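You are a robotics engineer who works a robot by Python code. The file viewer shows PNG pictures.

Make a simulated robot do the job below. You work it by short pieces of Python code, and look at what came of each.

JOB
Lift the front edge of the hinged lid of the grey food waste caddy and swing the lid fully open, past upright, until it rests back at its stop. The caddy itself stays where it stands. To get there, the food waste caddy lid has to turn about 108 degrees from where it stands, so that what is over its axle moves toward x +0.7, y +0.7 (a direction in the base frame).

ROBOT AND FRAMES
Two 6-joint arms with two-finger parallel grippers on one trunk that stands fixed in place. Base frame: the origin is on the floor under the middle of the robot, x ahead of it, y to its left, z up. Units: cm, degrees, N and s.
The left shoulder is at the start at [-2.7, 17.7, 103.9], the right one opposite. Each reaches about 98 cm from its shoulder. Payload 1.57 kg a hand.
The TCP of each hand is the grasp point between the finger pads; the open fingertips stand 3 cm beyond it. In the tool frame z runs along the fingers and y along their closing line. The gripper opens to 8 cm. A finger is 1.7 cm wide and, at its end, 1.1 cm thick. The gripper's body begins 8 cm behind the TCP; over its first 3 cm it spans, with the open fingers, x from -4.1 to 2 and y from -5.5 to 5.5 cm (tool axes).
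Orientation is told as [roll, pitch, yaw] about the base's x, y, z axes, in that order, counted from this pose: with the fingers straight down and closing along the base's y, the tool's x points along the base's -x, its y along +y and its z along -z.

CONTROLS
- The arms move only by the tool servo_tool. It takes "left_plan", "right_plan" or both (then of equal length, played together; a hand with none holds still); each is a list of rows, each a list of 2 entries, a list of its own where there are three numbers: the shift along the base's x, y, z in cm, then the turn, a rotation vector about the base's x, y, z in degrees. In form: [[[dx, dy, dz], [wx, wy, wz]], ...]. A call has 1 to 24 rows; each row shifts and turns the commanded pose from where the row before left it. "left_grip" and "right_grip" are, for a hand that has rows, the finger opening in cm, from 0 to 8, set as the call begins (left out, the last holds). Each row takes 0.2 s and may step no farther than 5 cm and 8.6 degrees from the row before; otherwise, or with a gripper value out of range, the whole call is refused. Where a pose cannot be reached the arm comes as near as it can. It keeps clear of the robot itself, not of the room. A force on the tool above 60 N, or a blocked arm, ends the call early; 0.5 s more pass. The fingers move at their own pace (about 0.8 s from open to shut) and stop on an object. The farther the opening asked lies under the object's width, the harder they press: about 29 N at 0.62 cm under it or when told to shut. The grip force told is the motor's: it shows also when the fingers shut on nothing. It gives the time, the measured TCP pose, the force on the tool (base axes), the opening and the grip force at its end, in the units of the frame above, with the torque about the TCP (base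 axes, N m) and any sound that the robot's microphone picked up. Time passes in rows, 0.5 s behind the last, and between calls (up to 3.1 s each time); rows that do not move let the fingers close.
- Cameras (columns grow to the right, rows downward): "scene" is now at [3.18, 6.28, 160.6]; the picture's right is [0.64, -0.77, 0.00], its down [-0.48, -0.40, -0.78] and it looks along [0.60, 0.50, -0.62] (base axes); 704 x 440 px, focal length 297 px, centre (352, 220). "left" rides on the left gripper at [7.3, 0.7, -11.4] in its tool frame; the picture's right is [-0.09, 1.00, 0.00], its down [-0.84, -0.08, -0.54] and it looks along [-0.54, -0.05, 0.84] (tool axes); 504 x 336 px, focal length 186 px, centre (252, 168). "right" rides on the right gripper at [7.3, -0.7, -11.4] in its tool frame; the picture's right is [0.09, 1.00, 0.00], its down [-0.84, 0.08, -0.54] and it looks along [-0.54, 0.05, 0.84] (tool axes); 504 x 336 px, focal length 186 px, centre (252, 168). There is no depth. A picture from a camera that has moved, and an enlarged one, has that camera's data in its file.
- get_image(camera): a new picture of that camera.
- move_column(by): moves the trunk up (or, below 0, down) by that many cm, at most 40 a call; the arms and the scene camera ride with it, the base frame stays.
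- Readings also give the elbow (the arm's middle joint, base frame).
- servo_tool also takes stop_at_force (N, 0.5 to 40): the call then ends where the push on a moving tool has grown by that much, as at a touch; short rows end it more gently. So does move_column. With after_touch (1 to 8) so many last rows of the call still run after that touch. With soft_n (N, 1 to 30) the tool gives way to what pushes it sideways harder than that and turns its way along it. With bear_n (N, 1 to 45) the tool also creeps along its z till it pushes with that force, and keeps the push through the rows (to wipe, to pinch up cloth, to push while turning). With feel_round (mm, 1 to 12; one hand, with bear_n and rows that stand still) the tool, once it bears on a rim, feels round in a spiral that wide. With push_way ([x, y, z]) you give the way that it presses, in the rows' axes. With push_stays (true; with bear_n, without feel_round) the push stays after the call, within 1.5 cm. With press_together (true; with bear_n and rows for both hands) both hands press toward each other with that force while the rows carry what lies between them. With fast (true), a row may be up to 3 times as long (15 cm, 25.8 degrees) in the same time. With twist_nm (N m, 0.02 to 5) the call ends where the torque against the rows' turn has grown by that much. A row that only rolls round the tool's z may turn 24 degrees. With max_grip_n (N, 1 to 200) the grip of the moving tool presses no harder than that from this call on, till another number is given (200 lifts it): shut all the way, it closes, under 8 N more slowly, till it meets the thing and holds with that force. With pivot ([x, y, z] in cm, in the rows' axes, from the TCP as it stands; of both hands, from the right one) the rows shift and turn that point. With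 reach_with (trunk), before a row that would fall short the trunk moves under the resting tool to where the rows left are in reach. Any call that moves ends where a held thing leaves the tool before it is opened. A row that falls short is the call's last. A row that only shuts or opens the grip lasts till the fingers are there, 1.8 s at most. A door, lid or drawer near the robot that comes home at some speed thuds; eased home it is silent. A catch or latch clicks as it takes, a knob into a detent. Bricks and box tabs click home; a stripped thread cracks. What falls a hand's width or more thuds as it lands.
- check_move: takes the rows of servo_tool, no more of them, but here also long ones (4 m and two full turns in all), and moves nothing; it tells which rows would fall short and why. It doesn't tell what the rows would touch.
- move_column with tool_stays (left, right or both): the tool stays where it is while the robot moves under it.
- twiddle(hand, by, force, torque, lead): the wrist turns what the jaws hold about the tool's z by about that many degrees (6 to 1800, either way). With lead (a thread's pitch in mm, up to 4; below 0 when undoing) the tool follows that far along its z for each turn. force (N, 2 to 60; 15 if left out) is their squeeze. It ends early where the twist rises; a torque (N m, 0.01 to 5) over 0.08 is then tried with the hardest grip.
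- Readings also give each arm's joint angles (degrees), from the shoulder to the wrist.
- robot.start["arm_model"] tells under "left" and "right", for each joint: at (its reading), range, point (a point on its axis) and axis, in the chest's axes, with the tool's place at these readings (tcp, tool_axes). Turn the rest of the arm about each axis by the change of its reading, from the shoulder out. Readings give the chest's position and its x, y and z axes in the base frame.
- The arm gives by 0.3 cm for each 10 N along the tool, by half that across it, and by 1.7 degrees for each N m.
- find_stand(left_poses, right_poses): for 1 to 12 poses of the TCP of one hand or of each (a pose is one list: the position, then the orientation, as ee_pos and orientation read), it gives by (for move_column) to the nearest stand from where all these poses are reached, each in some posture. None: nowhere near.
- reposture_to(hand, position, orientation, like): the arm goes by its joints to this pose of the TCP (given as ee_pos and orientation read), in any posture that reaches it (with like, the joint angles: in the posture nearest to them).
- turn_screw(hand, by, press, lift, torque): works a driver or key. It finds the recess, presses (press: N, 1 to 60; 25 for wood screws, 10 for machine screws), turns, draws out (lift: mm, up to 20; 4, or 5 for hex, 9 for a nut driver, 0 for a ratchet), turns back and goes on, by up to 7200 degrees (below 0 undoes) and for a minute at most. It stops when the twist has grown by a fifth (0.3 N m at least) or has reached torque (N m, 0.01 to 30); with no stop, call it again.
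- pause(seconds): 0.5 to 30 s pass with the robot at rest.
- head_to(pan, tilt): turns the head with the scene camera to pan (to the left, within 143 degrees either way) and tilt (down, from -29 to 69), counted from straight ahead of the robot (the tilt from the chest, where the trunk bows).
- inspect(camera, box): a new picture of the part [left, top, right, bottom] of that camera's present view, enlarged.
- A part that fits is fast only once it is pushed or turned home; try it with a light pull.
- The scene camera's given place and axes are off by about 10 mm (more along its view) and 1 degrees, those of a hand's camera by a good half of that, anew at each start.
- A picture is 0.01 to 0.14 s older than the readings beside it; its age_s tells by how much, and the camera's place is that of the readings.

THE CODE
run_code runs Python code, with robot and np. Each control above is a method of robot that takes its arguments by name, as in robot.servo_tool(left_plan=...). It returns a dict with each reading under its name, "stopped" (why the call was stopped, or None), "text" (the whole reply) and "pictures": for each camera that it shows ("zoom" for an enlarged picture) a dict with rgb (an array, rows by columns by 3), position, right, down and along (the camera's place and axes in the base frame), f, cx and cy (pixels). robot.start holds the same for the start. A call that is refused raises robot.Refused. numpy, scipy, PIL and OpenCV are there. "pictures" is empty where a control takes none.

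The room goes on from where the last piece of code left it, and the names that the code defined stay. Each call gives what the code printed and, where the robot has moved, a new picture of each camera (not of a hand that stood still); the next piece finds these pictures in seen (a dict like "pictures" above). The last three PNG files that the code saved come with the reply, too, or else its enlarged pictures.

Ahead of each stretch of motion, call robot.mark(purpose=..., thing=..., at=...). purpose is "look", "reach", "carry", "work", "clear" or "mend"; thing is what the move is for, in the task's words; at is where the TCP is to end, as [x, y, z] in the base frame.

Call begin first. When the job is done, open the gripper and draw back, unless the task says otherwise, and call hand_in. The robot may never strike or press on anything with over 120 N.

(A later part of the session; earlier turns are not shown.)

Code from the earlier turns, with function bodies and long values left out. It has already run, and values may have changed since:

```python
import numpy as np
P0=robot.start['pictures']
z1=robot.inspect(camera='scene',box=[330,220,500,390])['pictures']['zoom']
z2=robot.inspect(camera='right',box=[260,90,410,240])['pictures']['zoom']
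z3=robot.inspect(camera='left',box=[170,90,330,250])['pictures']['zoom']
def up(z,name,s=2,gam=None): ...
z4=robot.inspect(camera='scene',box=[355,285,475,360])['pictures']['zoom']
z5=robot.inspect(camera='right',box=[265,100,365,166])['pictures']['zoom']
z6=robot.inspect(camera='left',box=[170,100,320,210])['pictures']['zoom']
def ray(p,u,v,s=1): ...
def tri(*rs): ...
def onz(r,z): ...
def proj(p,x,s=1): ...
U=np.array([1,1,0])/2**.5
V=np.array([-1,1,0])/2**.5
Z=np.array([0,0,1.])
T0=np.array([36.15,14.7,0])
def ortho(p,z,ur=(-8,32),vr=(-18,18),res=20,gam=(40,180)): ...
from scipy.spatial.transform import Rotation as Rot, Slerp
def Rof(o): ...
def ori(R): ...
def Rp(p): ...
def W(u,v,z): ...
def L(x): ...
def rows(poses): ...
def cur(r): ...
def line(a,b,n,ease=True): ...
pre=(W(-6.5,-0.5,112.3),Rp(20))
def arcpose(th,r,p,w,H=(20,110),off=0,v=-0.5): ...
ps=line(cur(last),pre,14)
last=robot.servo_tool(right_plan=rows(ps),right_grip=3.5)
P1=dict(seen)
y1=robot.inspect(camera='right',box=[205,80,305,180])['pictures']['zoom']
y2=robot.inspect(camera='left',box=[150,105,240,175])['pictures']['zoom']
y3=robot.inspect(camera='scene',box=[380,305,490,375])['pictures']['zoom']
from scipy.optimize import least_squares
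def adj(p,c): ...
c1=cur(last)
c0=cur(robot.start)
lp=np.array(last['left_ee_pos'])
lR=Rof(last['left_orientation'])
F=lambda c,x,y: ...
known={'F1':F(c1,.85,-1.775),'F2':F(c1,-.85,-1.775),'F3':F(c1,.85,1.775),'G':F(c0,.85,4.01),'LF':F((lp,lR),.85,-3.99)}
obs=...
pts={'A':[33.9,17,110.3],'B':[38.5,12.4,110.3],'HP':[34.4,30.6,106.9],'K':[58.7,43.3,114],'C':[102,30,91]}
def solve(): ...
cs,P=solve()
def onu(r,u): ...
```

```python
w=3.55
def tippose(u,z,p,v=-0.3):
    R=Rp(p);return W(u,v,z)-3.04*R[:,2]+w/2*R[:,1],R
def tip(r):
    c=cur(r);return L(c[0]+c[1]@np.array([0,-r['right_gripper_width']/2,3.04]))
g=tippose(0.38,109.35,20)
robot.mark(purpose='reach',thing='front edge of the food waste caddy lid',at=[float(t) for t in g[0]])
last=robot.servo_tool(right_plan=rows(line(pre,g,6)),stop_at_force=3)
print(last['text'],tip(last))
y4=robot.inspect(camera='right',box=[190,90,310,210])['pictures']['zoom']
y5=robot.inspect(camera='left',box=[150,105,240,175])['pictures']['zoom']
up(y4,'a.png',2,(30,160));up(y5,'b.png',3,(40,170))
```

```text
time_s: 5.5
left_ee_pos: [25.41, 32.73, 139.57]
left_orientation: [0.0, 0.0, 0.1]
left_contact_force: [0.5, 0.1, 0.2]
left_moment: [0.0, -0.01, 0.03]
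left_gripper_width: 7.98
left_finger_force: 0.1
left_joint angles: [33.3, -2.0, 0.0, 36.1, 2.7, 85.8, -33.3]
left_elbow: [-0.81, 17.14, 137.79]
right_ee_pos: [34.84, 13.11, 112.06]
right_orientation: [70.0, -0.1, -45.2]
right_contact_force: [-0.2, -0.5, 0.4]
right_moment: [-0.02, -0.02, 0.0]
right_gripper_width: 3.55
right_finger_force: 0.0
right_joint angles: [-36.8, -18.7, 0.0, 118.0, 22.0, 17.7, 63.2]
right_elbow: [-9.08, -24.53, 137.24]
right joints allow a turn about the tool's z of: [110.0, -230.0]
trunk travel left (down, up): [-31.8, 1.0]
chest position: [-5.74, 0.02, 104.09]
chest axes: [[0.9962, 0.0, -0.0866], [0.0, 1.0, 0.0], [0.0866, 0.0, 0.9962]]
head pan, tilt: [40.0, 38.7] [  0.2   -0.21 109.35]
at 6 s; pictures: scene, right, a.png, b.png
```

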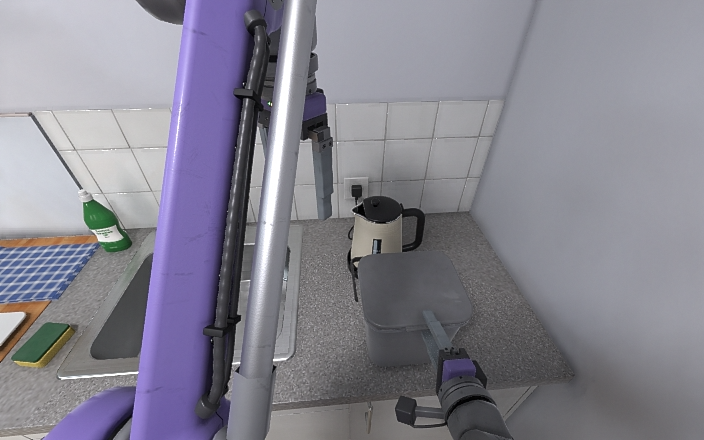

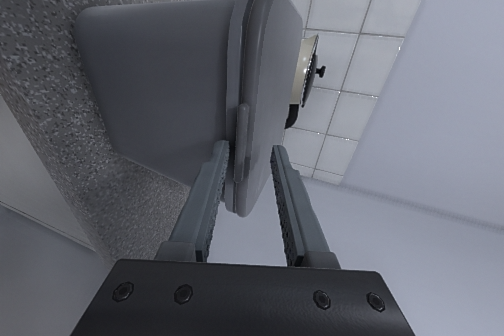

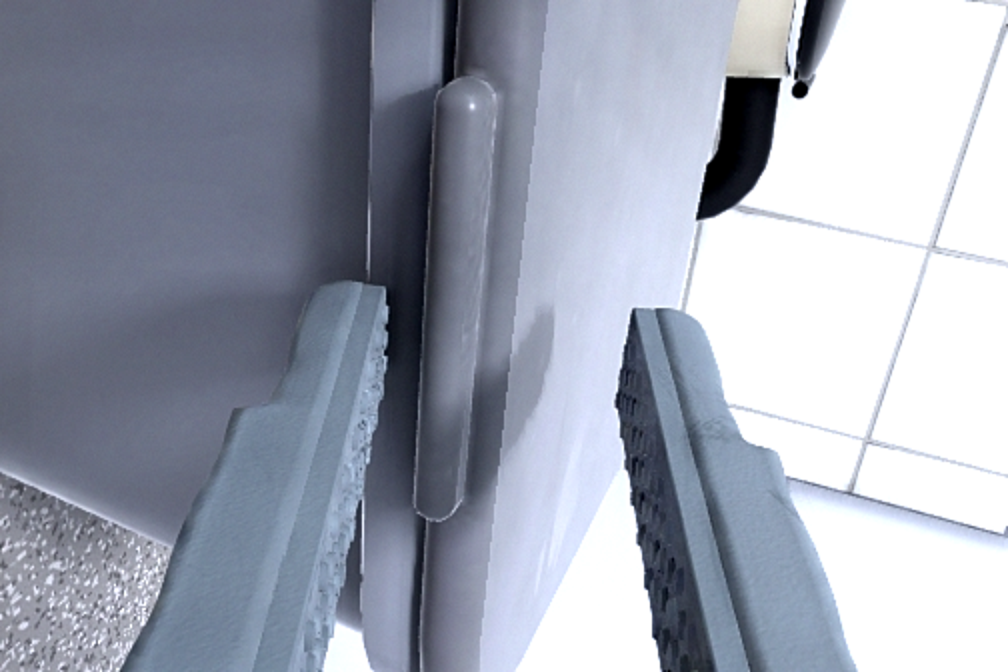

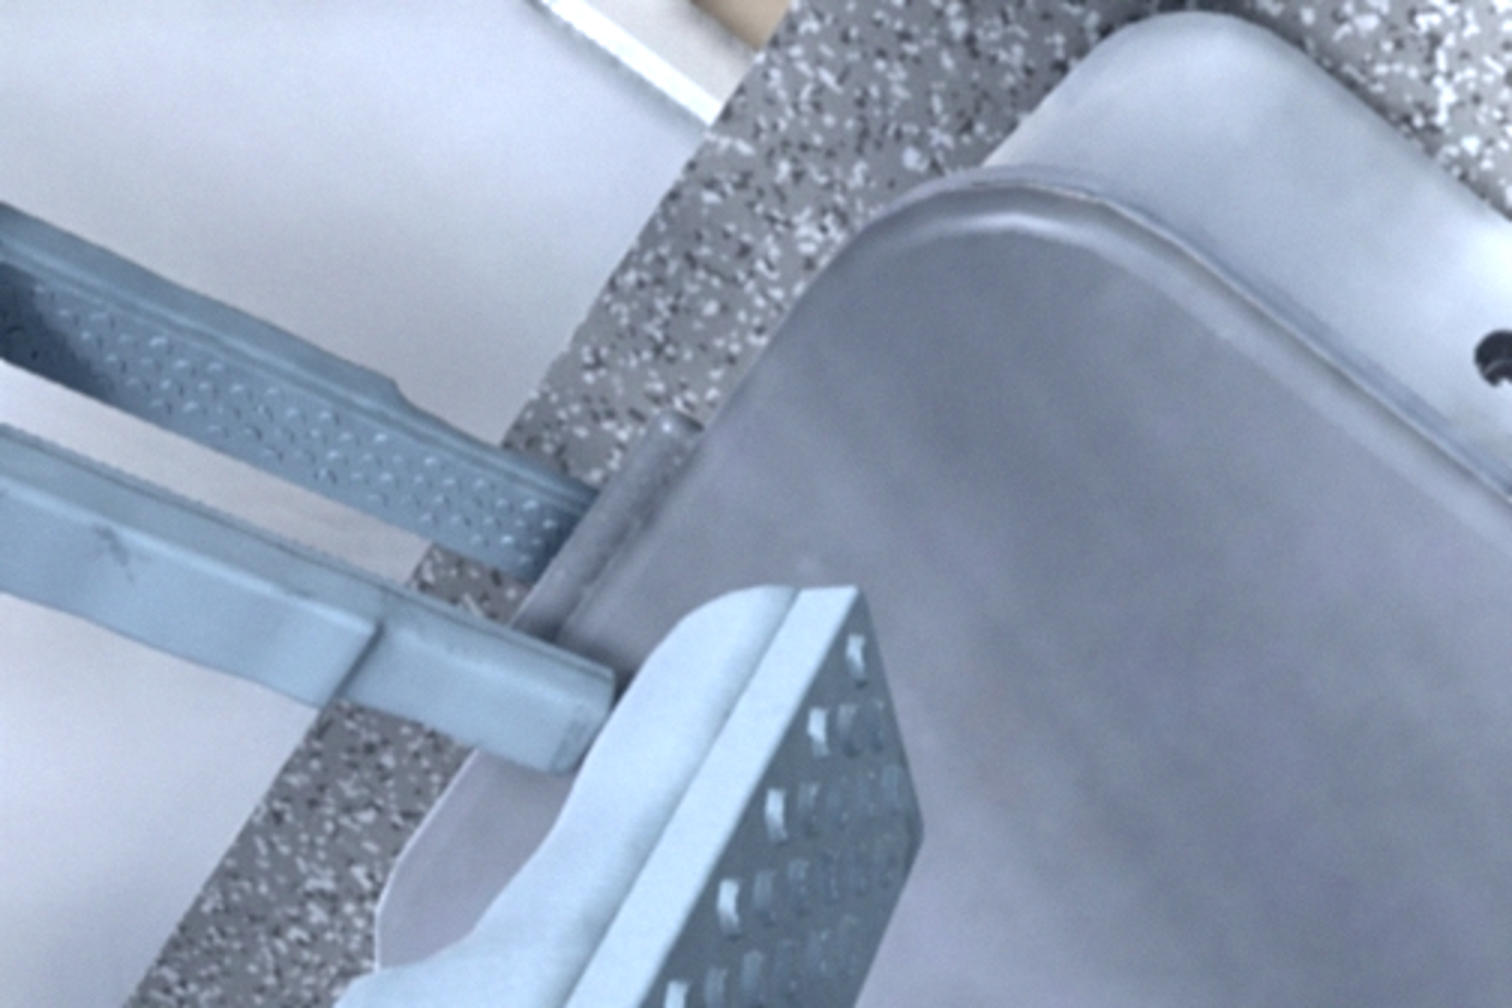

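```python
wp=[(0.2,109.35),(0.4,109.75),(0.43,110.2),(0.46,110.7),(0.55,111.2),(0.7,111.7),(0.9,112.2),(1.1,112.7)]
ps=[tippose(u,z,20) for u,z in wp]
robot.mark(purpose='work',thing='food waste caddy lid',at=[float(t) for t in ps[-1][0]])
last=robot.servo_tool(right_plan=rows(ps),stop_at_force=7)
print(last['text'],tip(last))
y4=robot.inspect(camera='right',box=[190,90,310,210])['pictures']['zoom']
y5=robot.inspect(camera='left',box=[170,100,320,210])['pictures']['zoom']
up(y4,'a.png',2,(30,160));up(y5,'b.png',3,(50,170))
```

```text
time_s: 7.4
left_ee_pos: [25.39, 32.72, 139.57]
left_orientation: [0.0, 0.0, 0.1]
left_contact_force: [-0.7, 0.8, 0.4]
left_moment: [0.03, 0.01, -0.02]
left_gripper_width: 7.98
left_finger_force: 0.0
left_joint angles: [33.3, -2.0, 0.0, 36.1, 2.7, 85.8, -33.3]
left_elbow: [-0.81, 17.14, 137.79]
right_ee_pos: [35.47, 13.71, 115.45]
right_orientation: [69.9, -0.1, -45.2]
right_contact_force: [-1.1, -0.1, -0.6]
right_moment: [-0.01, -0.01, -0.03]
right_gripper_width: 3.55
right_finger_force: 0.3
right_joint angles: [-37.5, -20.6, 0.0, 110.3, 19.9, 17.5, 65.5]
right_elbow: [-9.52, -24.94, 137.01]
right joints allow a turn about the tool's z of: [110.0, -240.0]
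trunk travel left (down, up): [-31.8, 1.0]
chest position: [-5.75, 0.02, 104.09]
chest axes: [[0.9962, 0.0, -0.0866], [0.0, 1.0, 0.0], [0.0866, 0.0, 0.9962]]
head pan, tilt: [40.0, 38.7] [  1.06  -0.23 112.74]
at 7 s; pictures: scene, right, a.png, b.png
```

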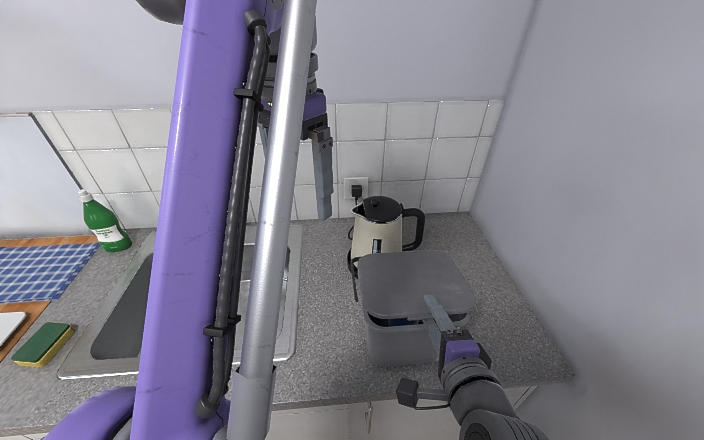

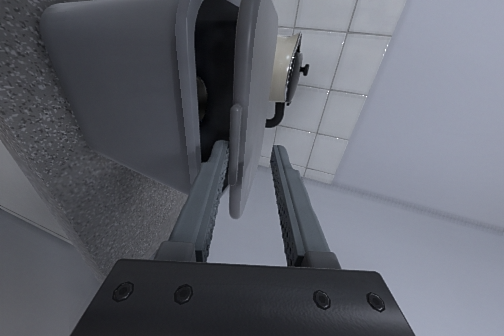

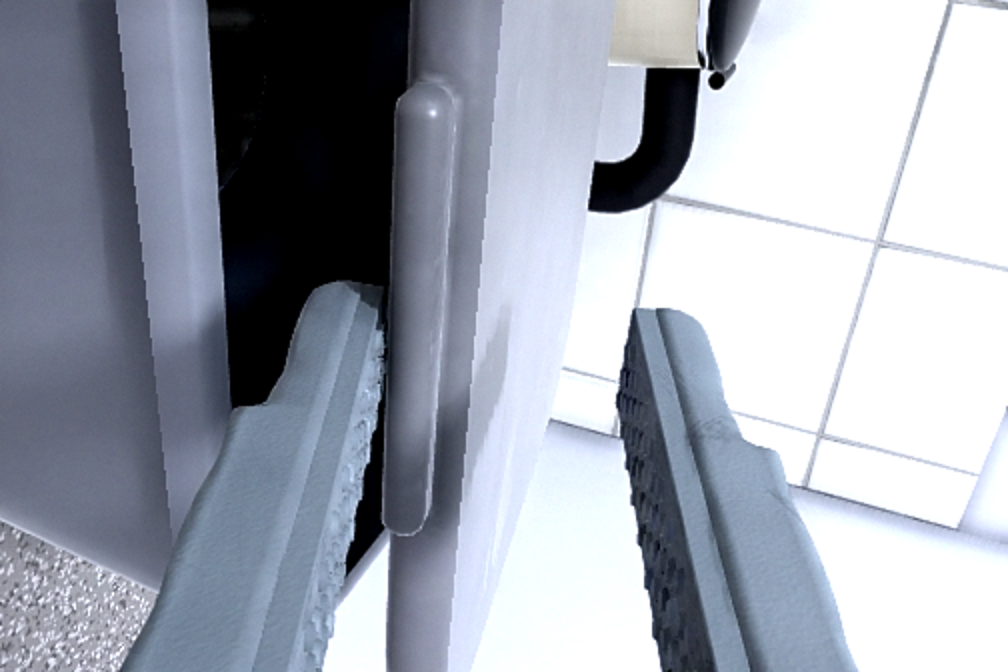

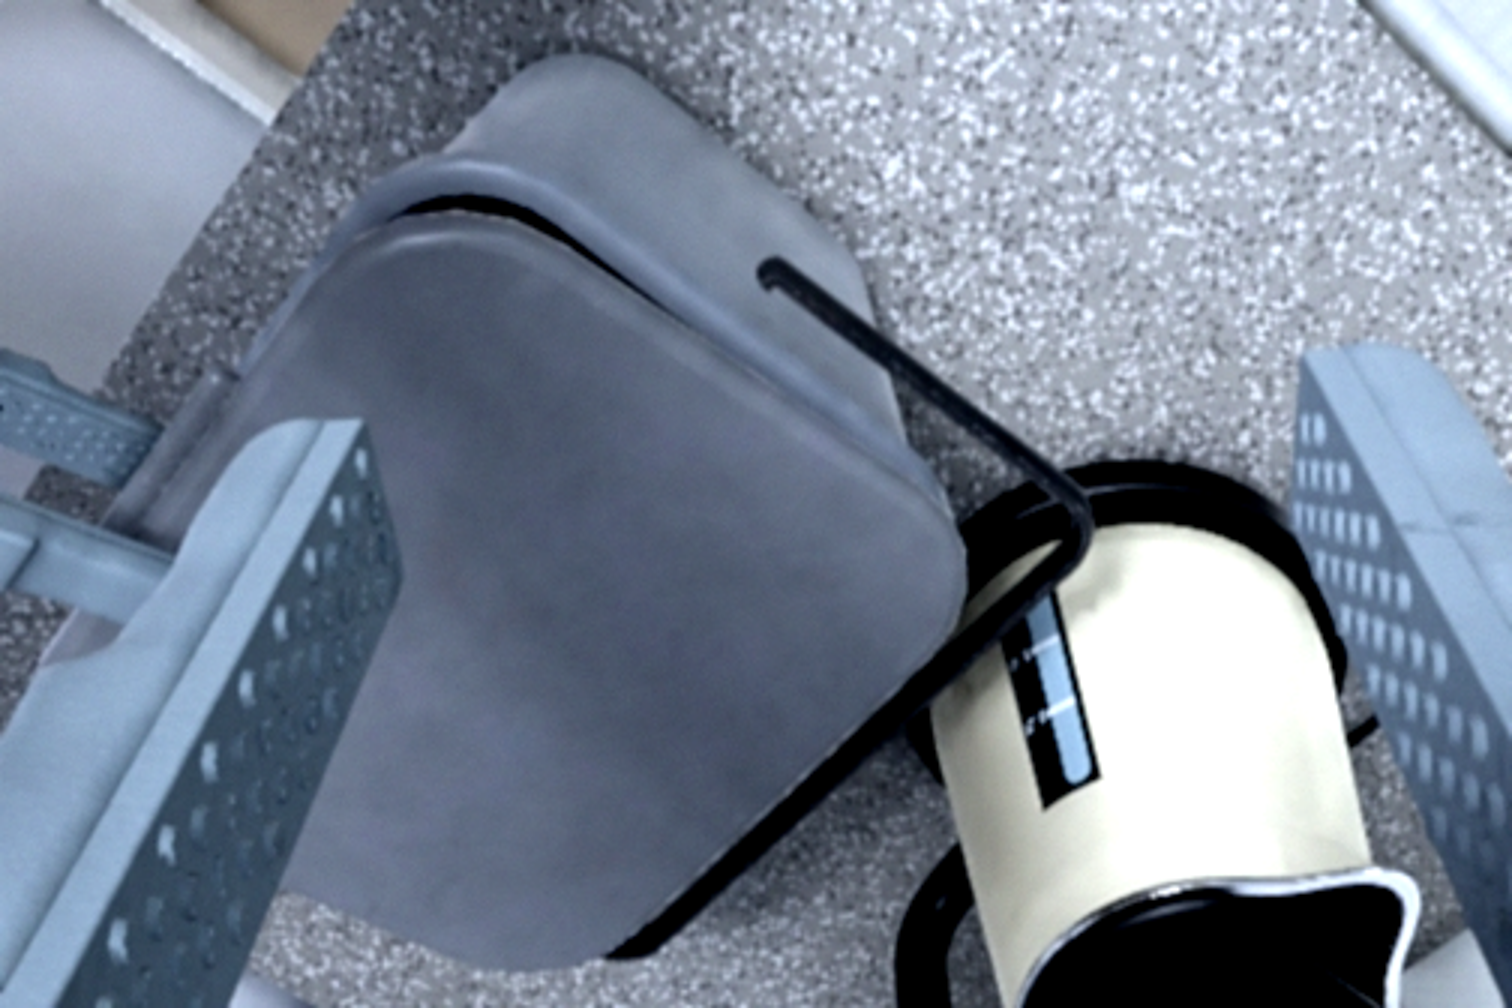

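```python
H=np.array([20.,110.])
def ap(th,r,p):
    t=np.radians(th);return tippose(H[0]-r*np.cos(t),H[1]+r*np.sin(t),p)
t=tip(last);r0=np.hypot(H[0]-t[0],t[2]-H[1]);th0=np.degrees(np.arctan2(t[2]-H[1],H[0]-t[0]))
s=np.linspace(0,1,17);s=.5*s+.5*(3*s**2-2*s**3)
ths=th0+(75-th0)*s
ps=[ap(th,np.interp(th,[th0,30],[r0,18.2]),np.interp(th,[15,75],[20,43])) for th in ths]
print(robot.check_move(right_plan=rows(ps))['text'])
robot.mark(purpose='work',thing='food waste caddy lid',at=[float(t) for t in ps[-1][0]])
last=robot.servo_tool(right_plan=rows(ps))
print(last['text'],tip(last))
y6=robot.inspect(camera='right',box=[190,90,310,210])['pictures']['zoom']
y7=robot.inspect(camera='left',box=[80,100,330,300])['pictures']['zoom']
y8=robot.inspect(camera='scene',box=[340,160,520,380])['pictures']['zoom']
up(y6,'a.png',2,(30,160));up(y7,'b.png',3,(30,190));up(y8,'c.png',2,(30,190))
```

```text
every row is in reach
time_s: 11.0
left_ee_pos: [25.43, 32.75, 139.56]
left_orientation: [0.0, 0.0, 0.1]
left_contact_force: [0.6, 0.8, -0.2]
left_moment: [0.01, -0.02, 0.02]
left_gripper_width: 7.98
left_finger_force: 0.1
left_joint angles: [33.3, -2.0, 0.0, 36.1, 2.7, 85.8, -33.3]
left_elbow: [-0.81, 17.14, 137.79]
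right_ee_pos: [46.54, 24.7, 130.93]
right_orientation: [46.9, 0.1, -45.2]
right_contact_force: [0.3, -0.5, -0.4]
right_moment: [-0.03, 0.02, 0.04]
right_gripper_width: 3.55
right_finger_force: 0.0
right_joint angles: [-42.3, 11.1, 0.0, 68.8, -0.4, 39.4, 86.0]
right_elbow: [4.83, -13.06, 137.03]
right joints allow a turn about the tool's z of: [80.0, -260.0]
trunk travel left (down, up): [-31.8, 1.0]
chest position: [-5.73, 0.04, 104.1]
chest axes: [[0.9962, 0.0, -0.0868], [0.0, 1.0, -0.0002], [0.0868, 0.0002, 0.9962]]
head pan, tilt: [40.0, 38.7] [ 15.42  -0.27 127.56]
at 11 s; pictures: scene, right, a.png, b.png, c.png
```

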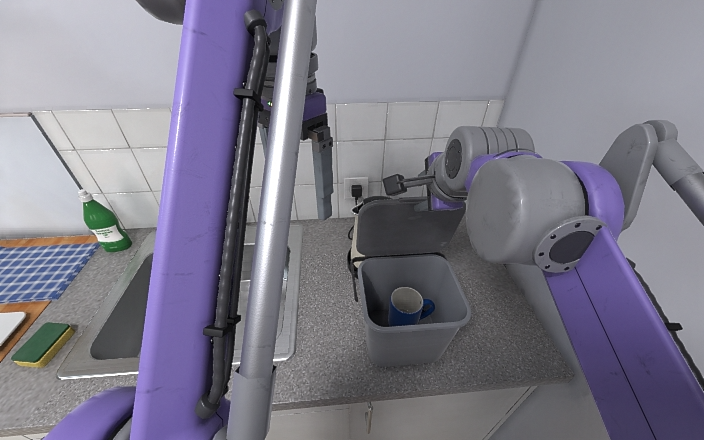

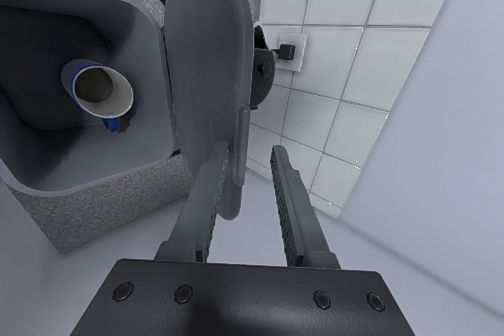

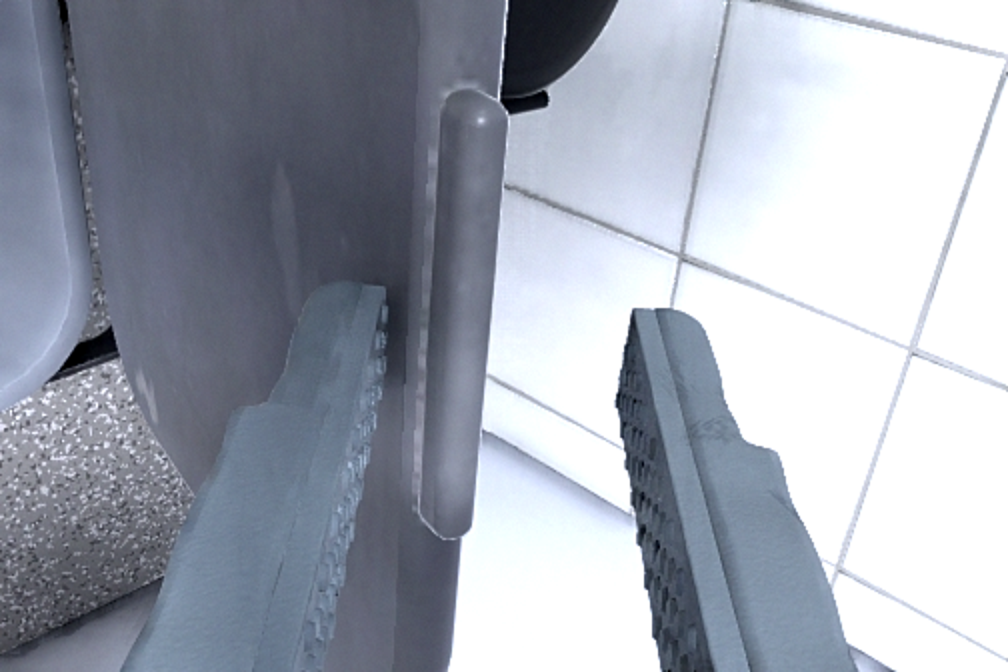

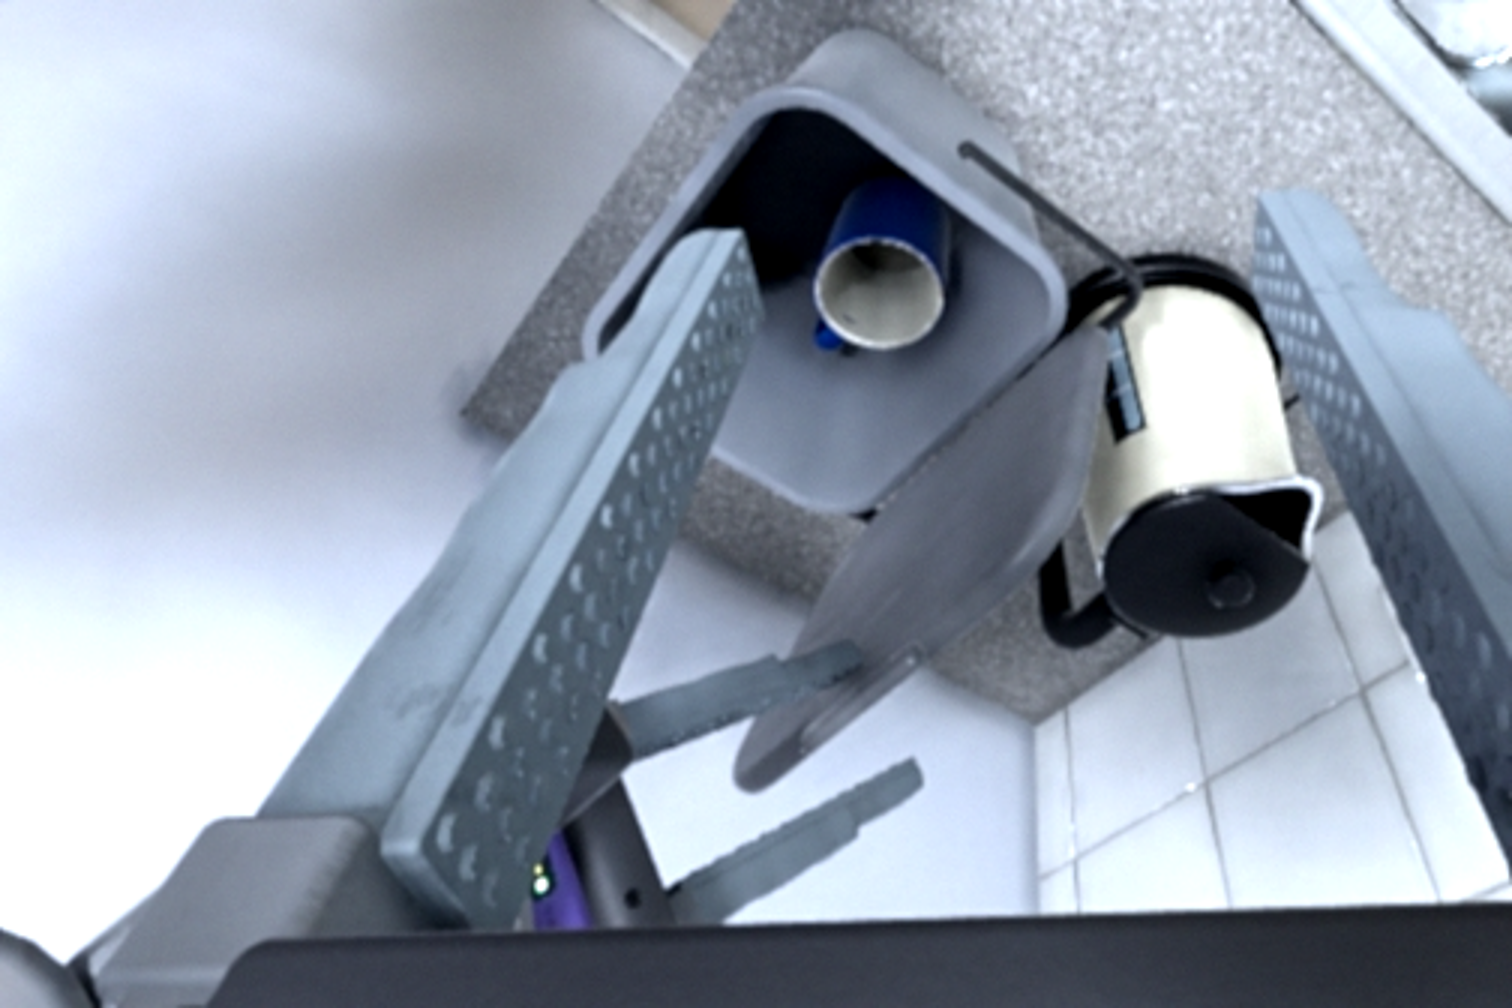

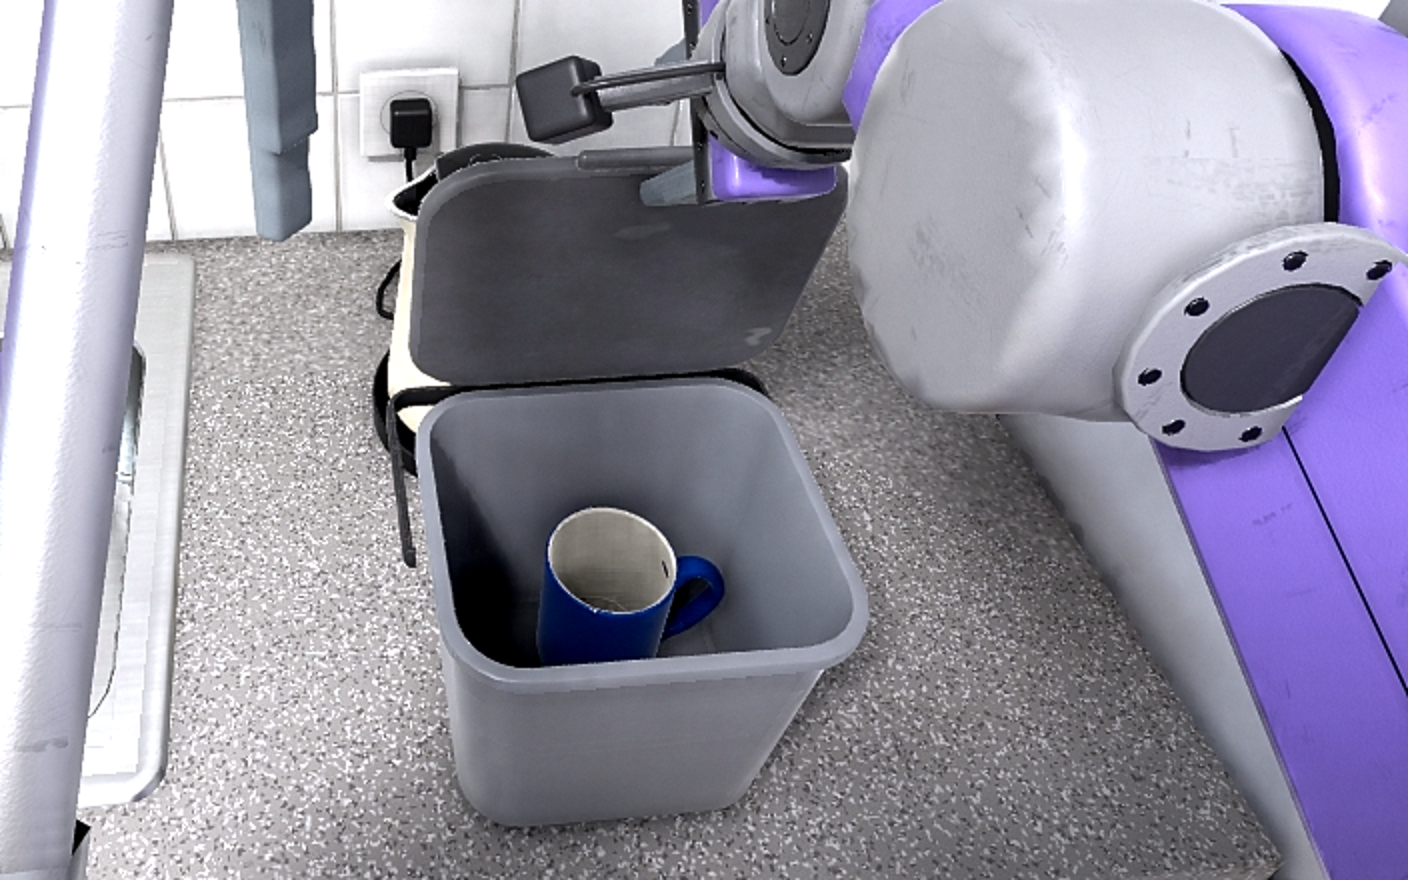

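```python
R_=lambda c,p,u,v,s=1: ray(adj(p,cs[c]),u,v,s)
def onv(r,v):
    o,d=r;return o+d*(v-(o-T0)@V)/(d@V)
A2,e=tri(R_('r',y6,474,122,2),R_('l',y7,913,661,3),R_('s',y8,586,158,2));print(L(A2),e)
print(L(onv(R_('r',y6,474,122,2),3.33)),L(onv(R_('r',y6,448,516,2),-3.05)))
def line2d(*rs):
    A=[];b=[]
    for o,d in rs:
        o=L(o)[[0,2]];d=np.array([d@U,d[2]]);n=np.array([-d[1],d[0]])/np.linalg.norm(d);A.append(n);b.append(n@o)
    x=np.linalg.lstsq(np.array(A),np.array(b),rcond=None)[0];return x,np.array(A)@x-b
print('lid back edge',line2d(R_('r',y6,92,200,2),R_('s',y8,590,375,2),R_('l',y7,960,437,3)))
print('rim back edge',line2d(R_('r',y6,81,200,2),R_('s',y8,590,384,2),R_('l',y7,955,430,3)))
a0=np.array([0.1,110.4]);a1=L(A2)[[0,2]]
for th in (70,72,73,74,75,76):
    t=np.radians(-th);M=np.array([[np.cos(t),-np.sin(t)],[np.sin(t),np.cos(t)]])
    h=np.linalg.solve(np.eye(2)-M,a1-M@a0)
    t=np.radians(-108);M=np.array([[np.cos(t),-np.sin(t)],[np.sin(t),np.cos(t)]])
    print(th,h,h+M@(a0-h))
```

```text
[ 15.85   3.09 128.79] [0.15 0.04 0.13]
[ 15.41   3.33 129.05] [ 15.64  -3.05 128.84]
lid back edge (array([ 19.3 , 110.94]), array([ 0.04, -0.  , -0.04]))
rim back edge (array([ 19.19, 110.31]), array([-0.05,  0.  ,  0.05]))
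70 [ 21.11 108.35] [ 29.55 127.7 ]
72 [ 20.63 108.76] [ 28.54 127.78]
73 [ 20.4  108.95] [ 28.05 127.82]
74 [ 20.18 109.15] [ 27.58 127.85]
75 [ 19.96 109.33] [ 27.11 127.89]
76 [ 19.75 109.52] [ 26.66 127.93]
at 11 s; pictures: none, as the robot has not moved
```

```python
Hc=np.array([19.5,109.9]);w2=4.6
def cage(phi,p,d=1.0):
    t=np.radians(phi);R=Rp(p)
    return W(Hc[0]-19.35*np.cos(t),-0.3,Hc[1]+19.35*np.sin(t))+(d-3.04)*R[:,2]+(0.3-w2/2)*R[:,1],R
c=cur(last)
k=[c]+[cage(ph,p,d) for ph,p,d in ((96,49,1.5),(100,50,1.35),(104,50,1.2),(107.5,50,1.1),(110.5,50,1.0))]
ps=line(k[0],k[1],6,False)+k[2:]
for a,R in ps:
    lo=L(a+R@[0,-w2/2,3.04])[[0,2]]-Hc;hi=L(a+R@[0,w2/2,3.04])[[0,2]]-Hc
    print(L(a),np.array([np.hypot(*lo),np.degrees(np.arctan2(lo[1],-lo[0])),np.hypot(*hi),np.degrees(np.arctan2(hi[1],-hi[0]))]))
ck=robot.check_move(right_plan=rows(ps))['text'];print(ck)
if 'every row' in ck:
    robot.mark(purpose='work',thing='food waste caddy lid',at=[float(t) for t in ps[-1][0]])
    last=robot.servo_tool(right_plan=rows(ps),right_grip=w2,stop_at_force=4)
    print(last['text'],tip(last))
    y6=robot.inspect(camera='right',box=[190,90,310,210])['pictures']['zoom']
    y7=robot.inspect(camera='left',box=[80,100,330,300])['pictures']['zoom']
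    y8=robot.inspect(camera='scene',box=[340,160,520,380])['pictures']['zoom']
    up(y6,'a.png',2,(30,160));up(y7,'b.png',3,(30,190));up(y8,'c.png',2,(30,190))
```

```text
[ 14.42  -0.28 130.93] [17.83 75.6  20.67 86.42]
[ 15.18  -0.28 130.61] [17.35 77.57 20.25 88.49]
[ 15.95  -0.28 130.28] [16.88 79.64 19.86 90.64]
[ 16.71  -0.29 129.96] [16.44 81.83 19.49 92.87]
[ 17.47  -0.29 129.64] [16.03 84.14 19.16 95.18]
[ 18.24  -0.3  129.32] [15.65 86.57 18.86 97.56]
[ 19.    -0.3  128.99] [ 15.29  89.11  18.59 100.01]
[ 20.24  -0.3  128.97] [ 15.29  93.5   18.75 103.75]
[ 21.47  -0.3  128.8 ] [ 15.25  98.14  18.92 107.48]
[ 22.54  -0.3  128.55] [ 15.2  102.28  19.04 110.78]
[ 23.43  -0.3  128.3 ] [ 15.17 105.78  19.15 113.55]
every row is in reach
time_s: 15.3
left_ee_pos: [25.4, 32.72, 139.56]
left_orientation: [0.0, 0.0, 0.0]
left_contact_force: [0.9, 1.1, 0.8]
left_moment: [0.02, -0.01, 0.0]
left_gripper_width: 7.98
left_finger_force: 0.0
left_joint angles: [33.3, -2.0, 0.0, 36.1, 2.7, 85.8, -33.3]
left_elbow: [-0.81, 17.14, 137.79]
right_ee_pos: [52.92, 31.04, 128.32]
right_orientation: [40.1, -0.2, -45.1]
right_contact_force: [0.8, 0.4, 0.6]
right_moment: [0.0, 0.01, -0.01]
right_gripper_width: 4.64
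right_finger_force: 0.4
right_joint angles: [-42.8, 37.7, 0.0, 55.6, -1.7, 46.3, 87.2]
right_elbow: [14.8, -3.57, 129.64]
right joints allow a turn about the tool's z of: [80.0, -260.0]
trunk travel left (down, up): [-31.8, 1.0]
chest position: [-5.74, 0.02, 104.09]
chest axes: [[0.9962, -0.0001, -0.0867], [0.0, 1.0, 0.0], [0.0867, 0.0, 0.9962]]
head pan, tilt: [40.0, 38.7] [ 23.6   -0.32 124.5 ]
at 15 s; pictures: scene, right, a.png, b.png, c.png
```

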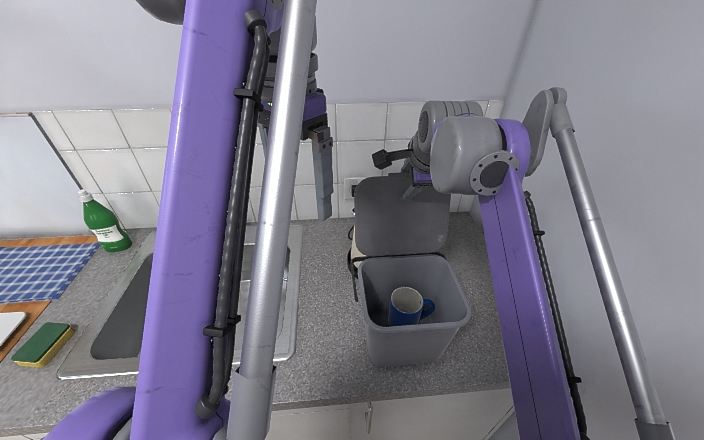

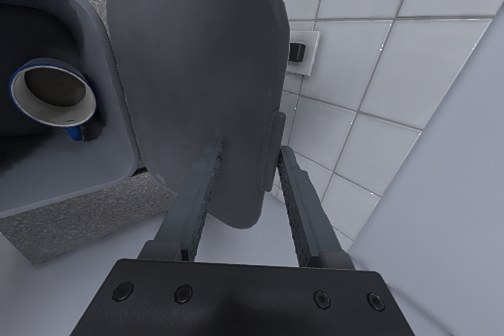

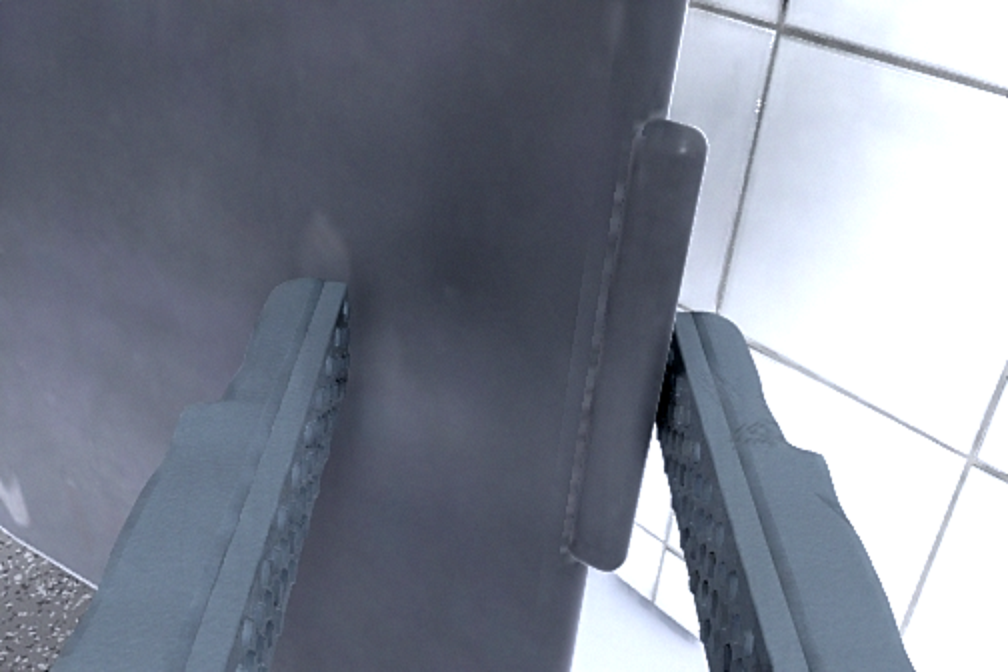

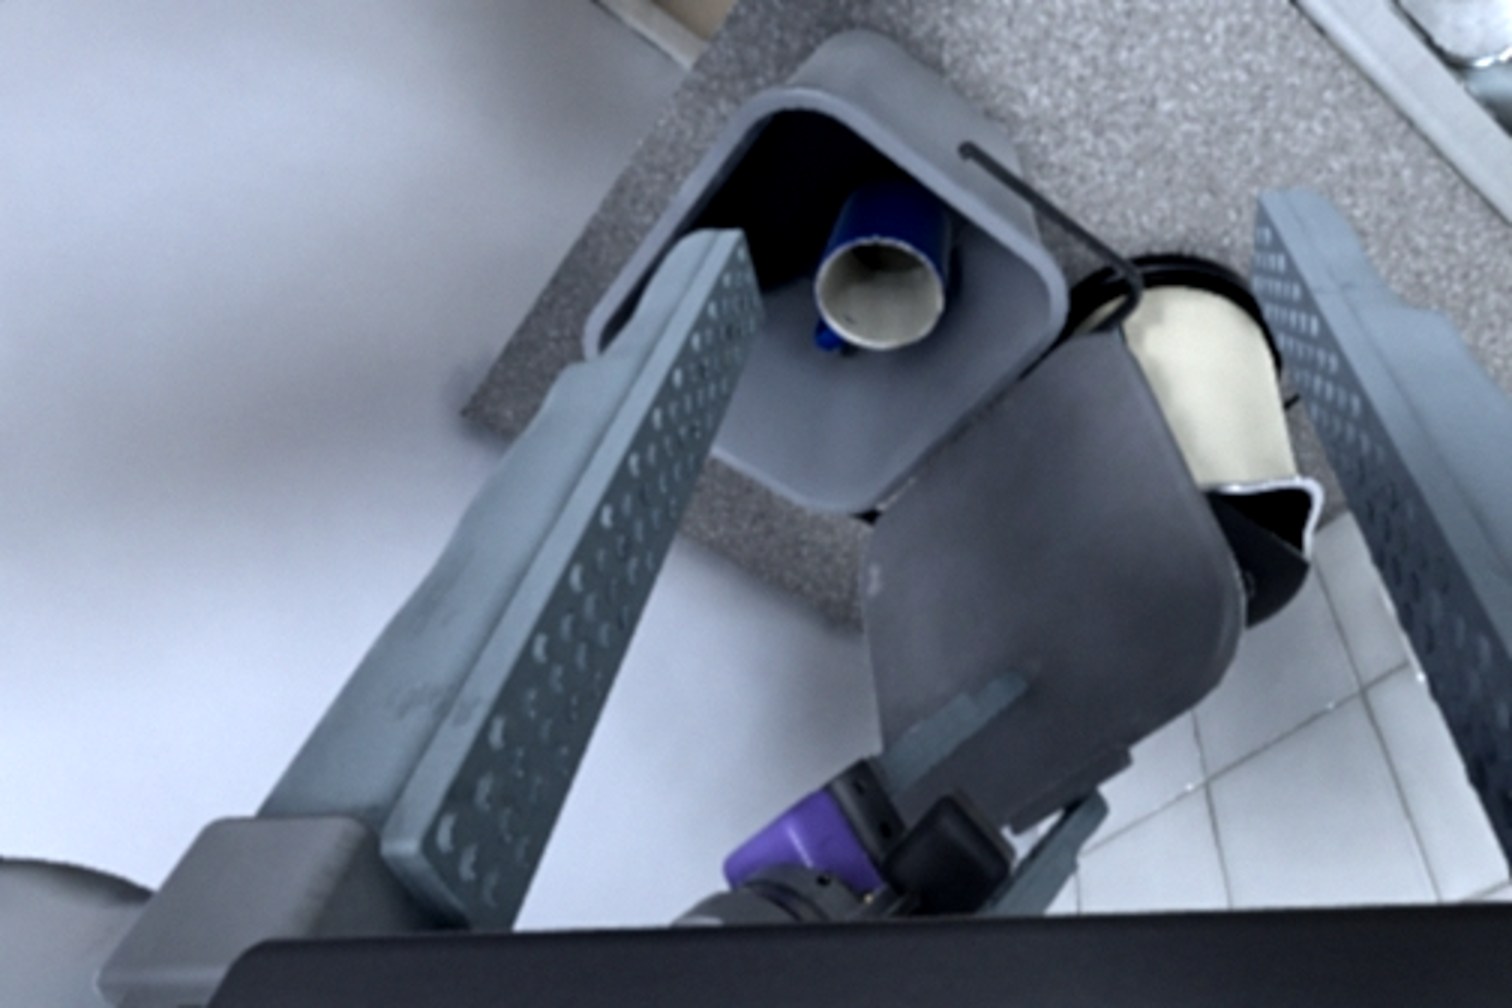

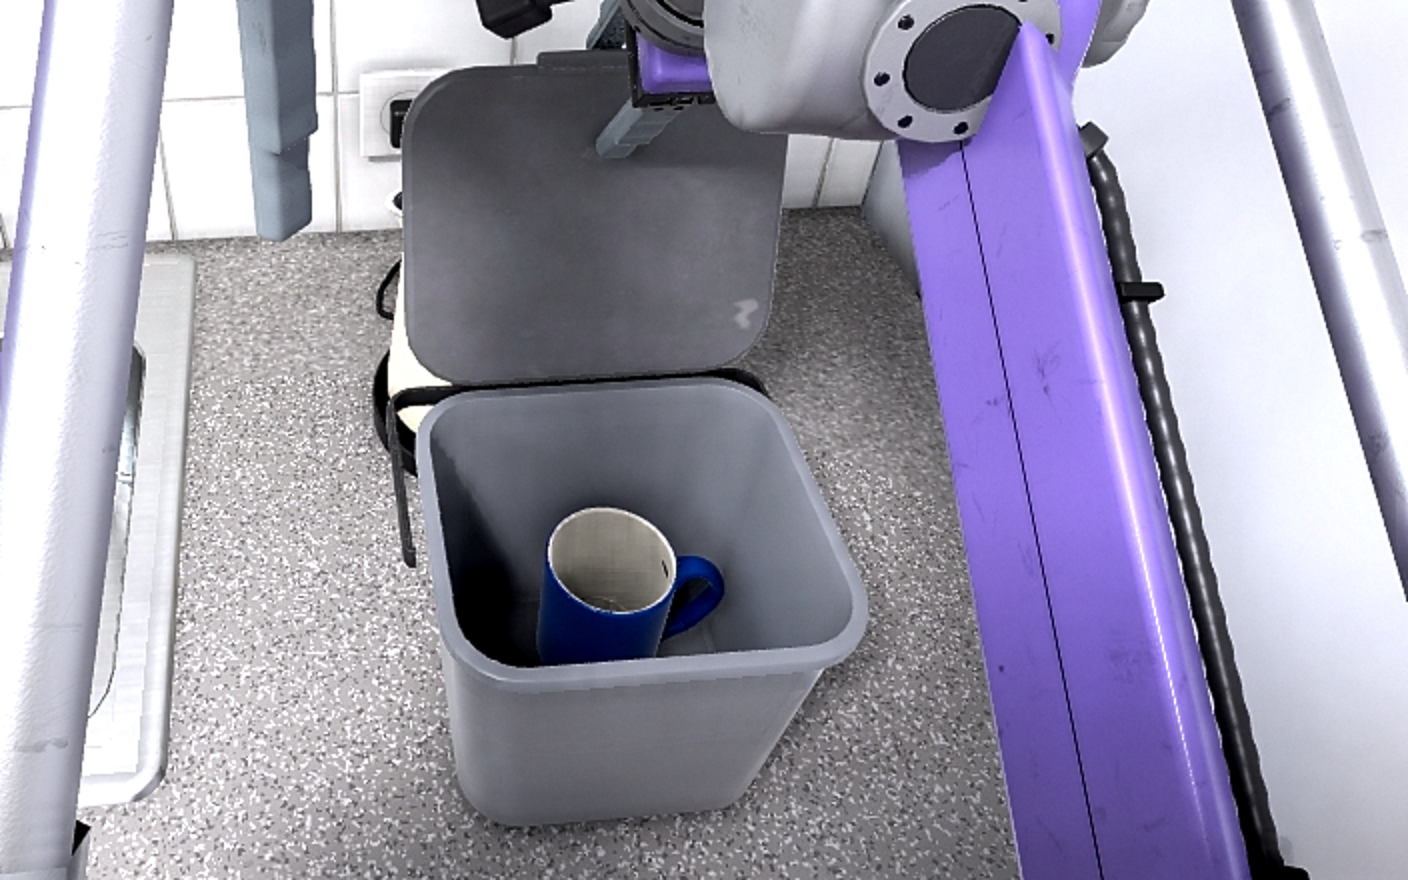

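```python
A3,e=tri(R_('r',y6,680,150,2),R_('l',y7,1122,760,3),R_('s',y8,545,60,2));print(L(A3),e)
print(L(onv(R_('r',y6,680,150,2),3.15)),L(onv(R_('r',y6,604,550,2),-3.15)))
for x in (L(A3),tip(last)):
    d=x[[0,2]]-Hc;print(np.hypot(*d),np.degrees(np.arctan2(d[1],-d[0])))
# lid's left edge as a line in 3D: from two planes
def plane(c,p,a,b,s):
    n=np.cross(R_(c,p,*a,s)[1],R_(c,p,*b,s)[1]);return n/np.linalg.norm(n)
for a,b in (((1128,345),(1222,530)),((866,610),(884,745))):
    d=np.cross(plane('l',y7,a,b,3),V);d*=np.sign(d[2]);print('edge angle',np.degrees(np.arctan2(d[2],-d@U)))
y9=robot.inspect(camera='left',box=[200,155,320,275])['pictures']['zoom'];up(y9,'a.png',3,(30,150))
```

```text
[ 26.14   3.1  128.21] [0.2  0.03 0.17]
[ 26.52   3.15 127.85] [ 26.18  -3.15 128.05]
19.47897785128287 109.92497998754628
15.163911251821546 105.67032633814149
edge angle 111.5914497611902
edge angle 107.15191960948714
at 15 s; pictures: a.png
```

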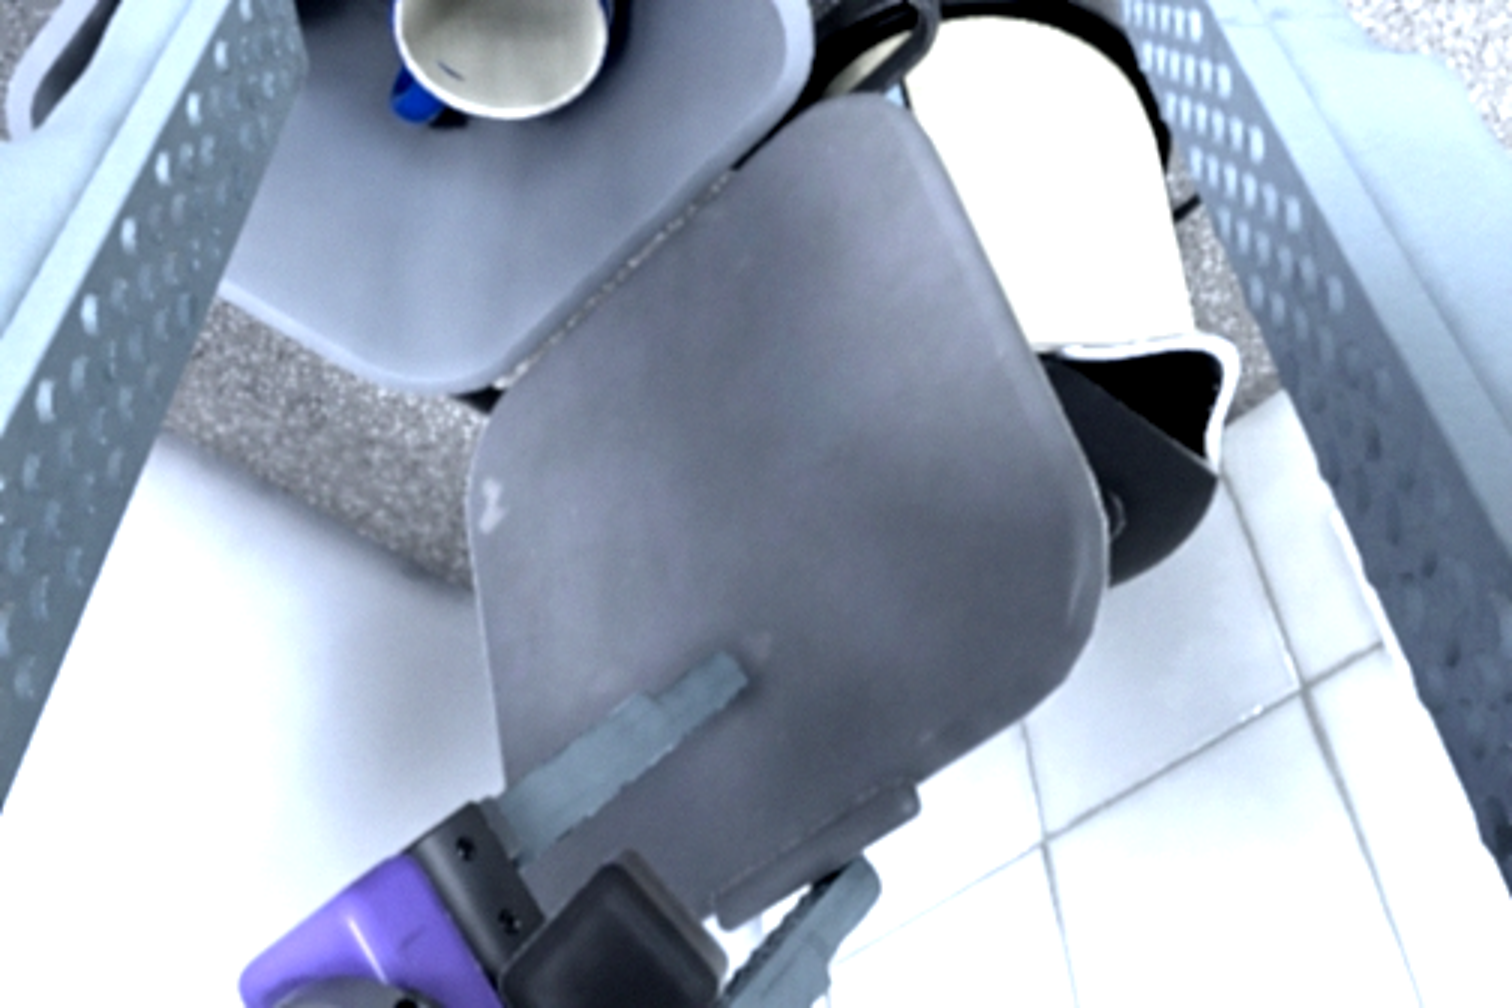

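```python
c=cur(last)
end=(c[0]-13*U+10*Z,c[1])
ps=line(c,end,9)
ck=robot.check_move(right_plan=rows(ps))['text'];print(ck)
if 'every row' in ck:
    robot.mark(purpose='clear',thing='food waste caddy lid',at=[float(t) for t in end[0]])
    last=robot.servo_tool(right_plan=rows(ps),right_grip=8)
    print(last['text'])
    y10=robot.inspect(camera='left',box=[200,155,320,275])['pictures']['zoom'];up(y10,'a.png',3,(30,150))
    y11=robot.inspect(camera='scene',box=[340,160,520,380])['pictures']['zoom'];up(y11,'c.png',2,(30,190))
```

```text
every row is in reach
time_s: 17.6
left_ee_pos: [25.41, 32.73, 139.57]
left_orientation: [0.0, 0.0, 0.1]
left_contact_force: [-0.5, 0.1, 0.2]
left_moment: [0.0, 0.03, -0.03]
left_gripper_width: 7.98
left_finger_force: 0.1
left_joint angles: [33.3, -2.0, 0.0, 36.1, 2.7, 85.8, -33.3]
left_elbow: [-0.81, 17.14, 137.79]
right_ee_pos: [43.7, 21.9, 138.37]
right_orientation: [40.1, -0.2, -45.1]
right_contact_force: [0.8, 0.5, -0.6]
right_moment: [0.02, 0.0, 0.01]
right_gripper_width: 7.99
right_finger_force: 0.1
right_joint angles: [-42.9, 16.9, 0.0, 47.7, -1.9, 46.3, 87.4]
right_elbow: [7.35, -10.86, 136.03]
right joints allow a turn about the tool's z of: [80.0, -260.0]
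trunk travel left (down, up): [-31.8, 1.0]
chest position: [-5.74, 0.03, 104.09]
chest axes: [[0.9962, 0.0, -0.0867], [0.0, 1.0, -0.0001], [0.0867, 0.0001, 0.9962]]
head pan, tilt: [40.0, 38.7]
at 18 s; pictures: scene, right, a.png, c.png
```

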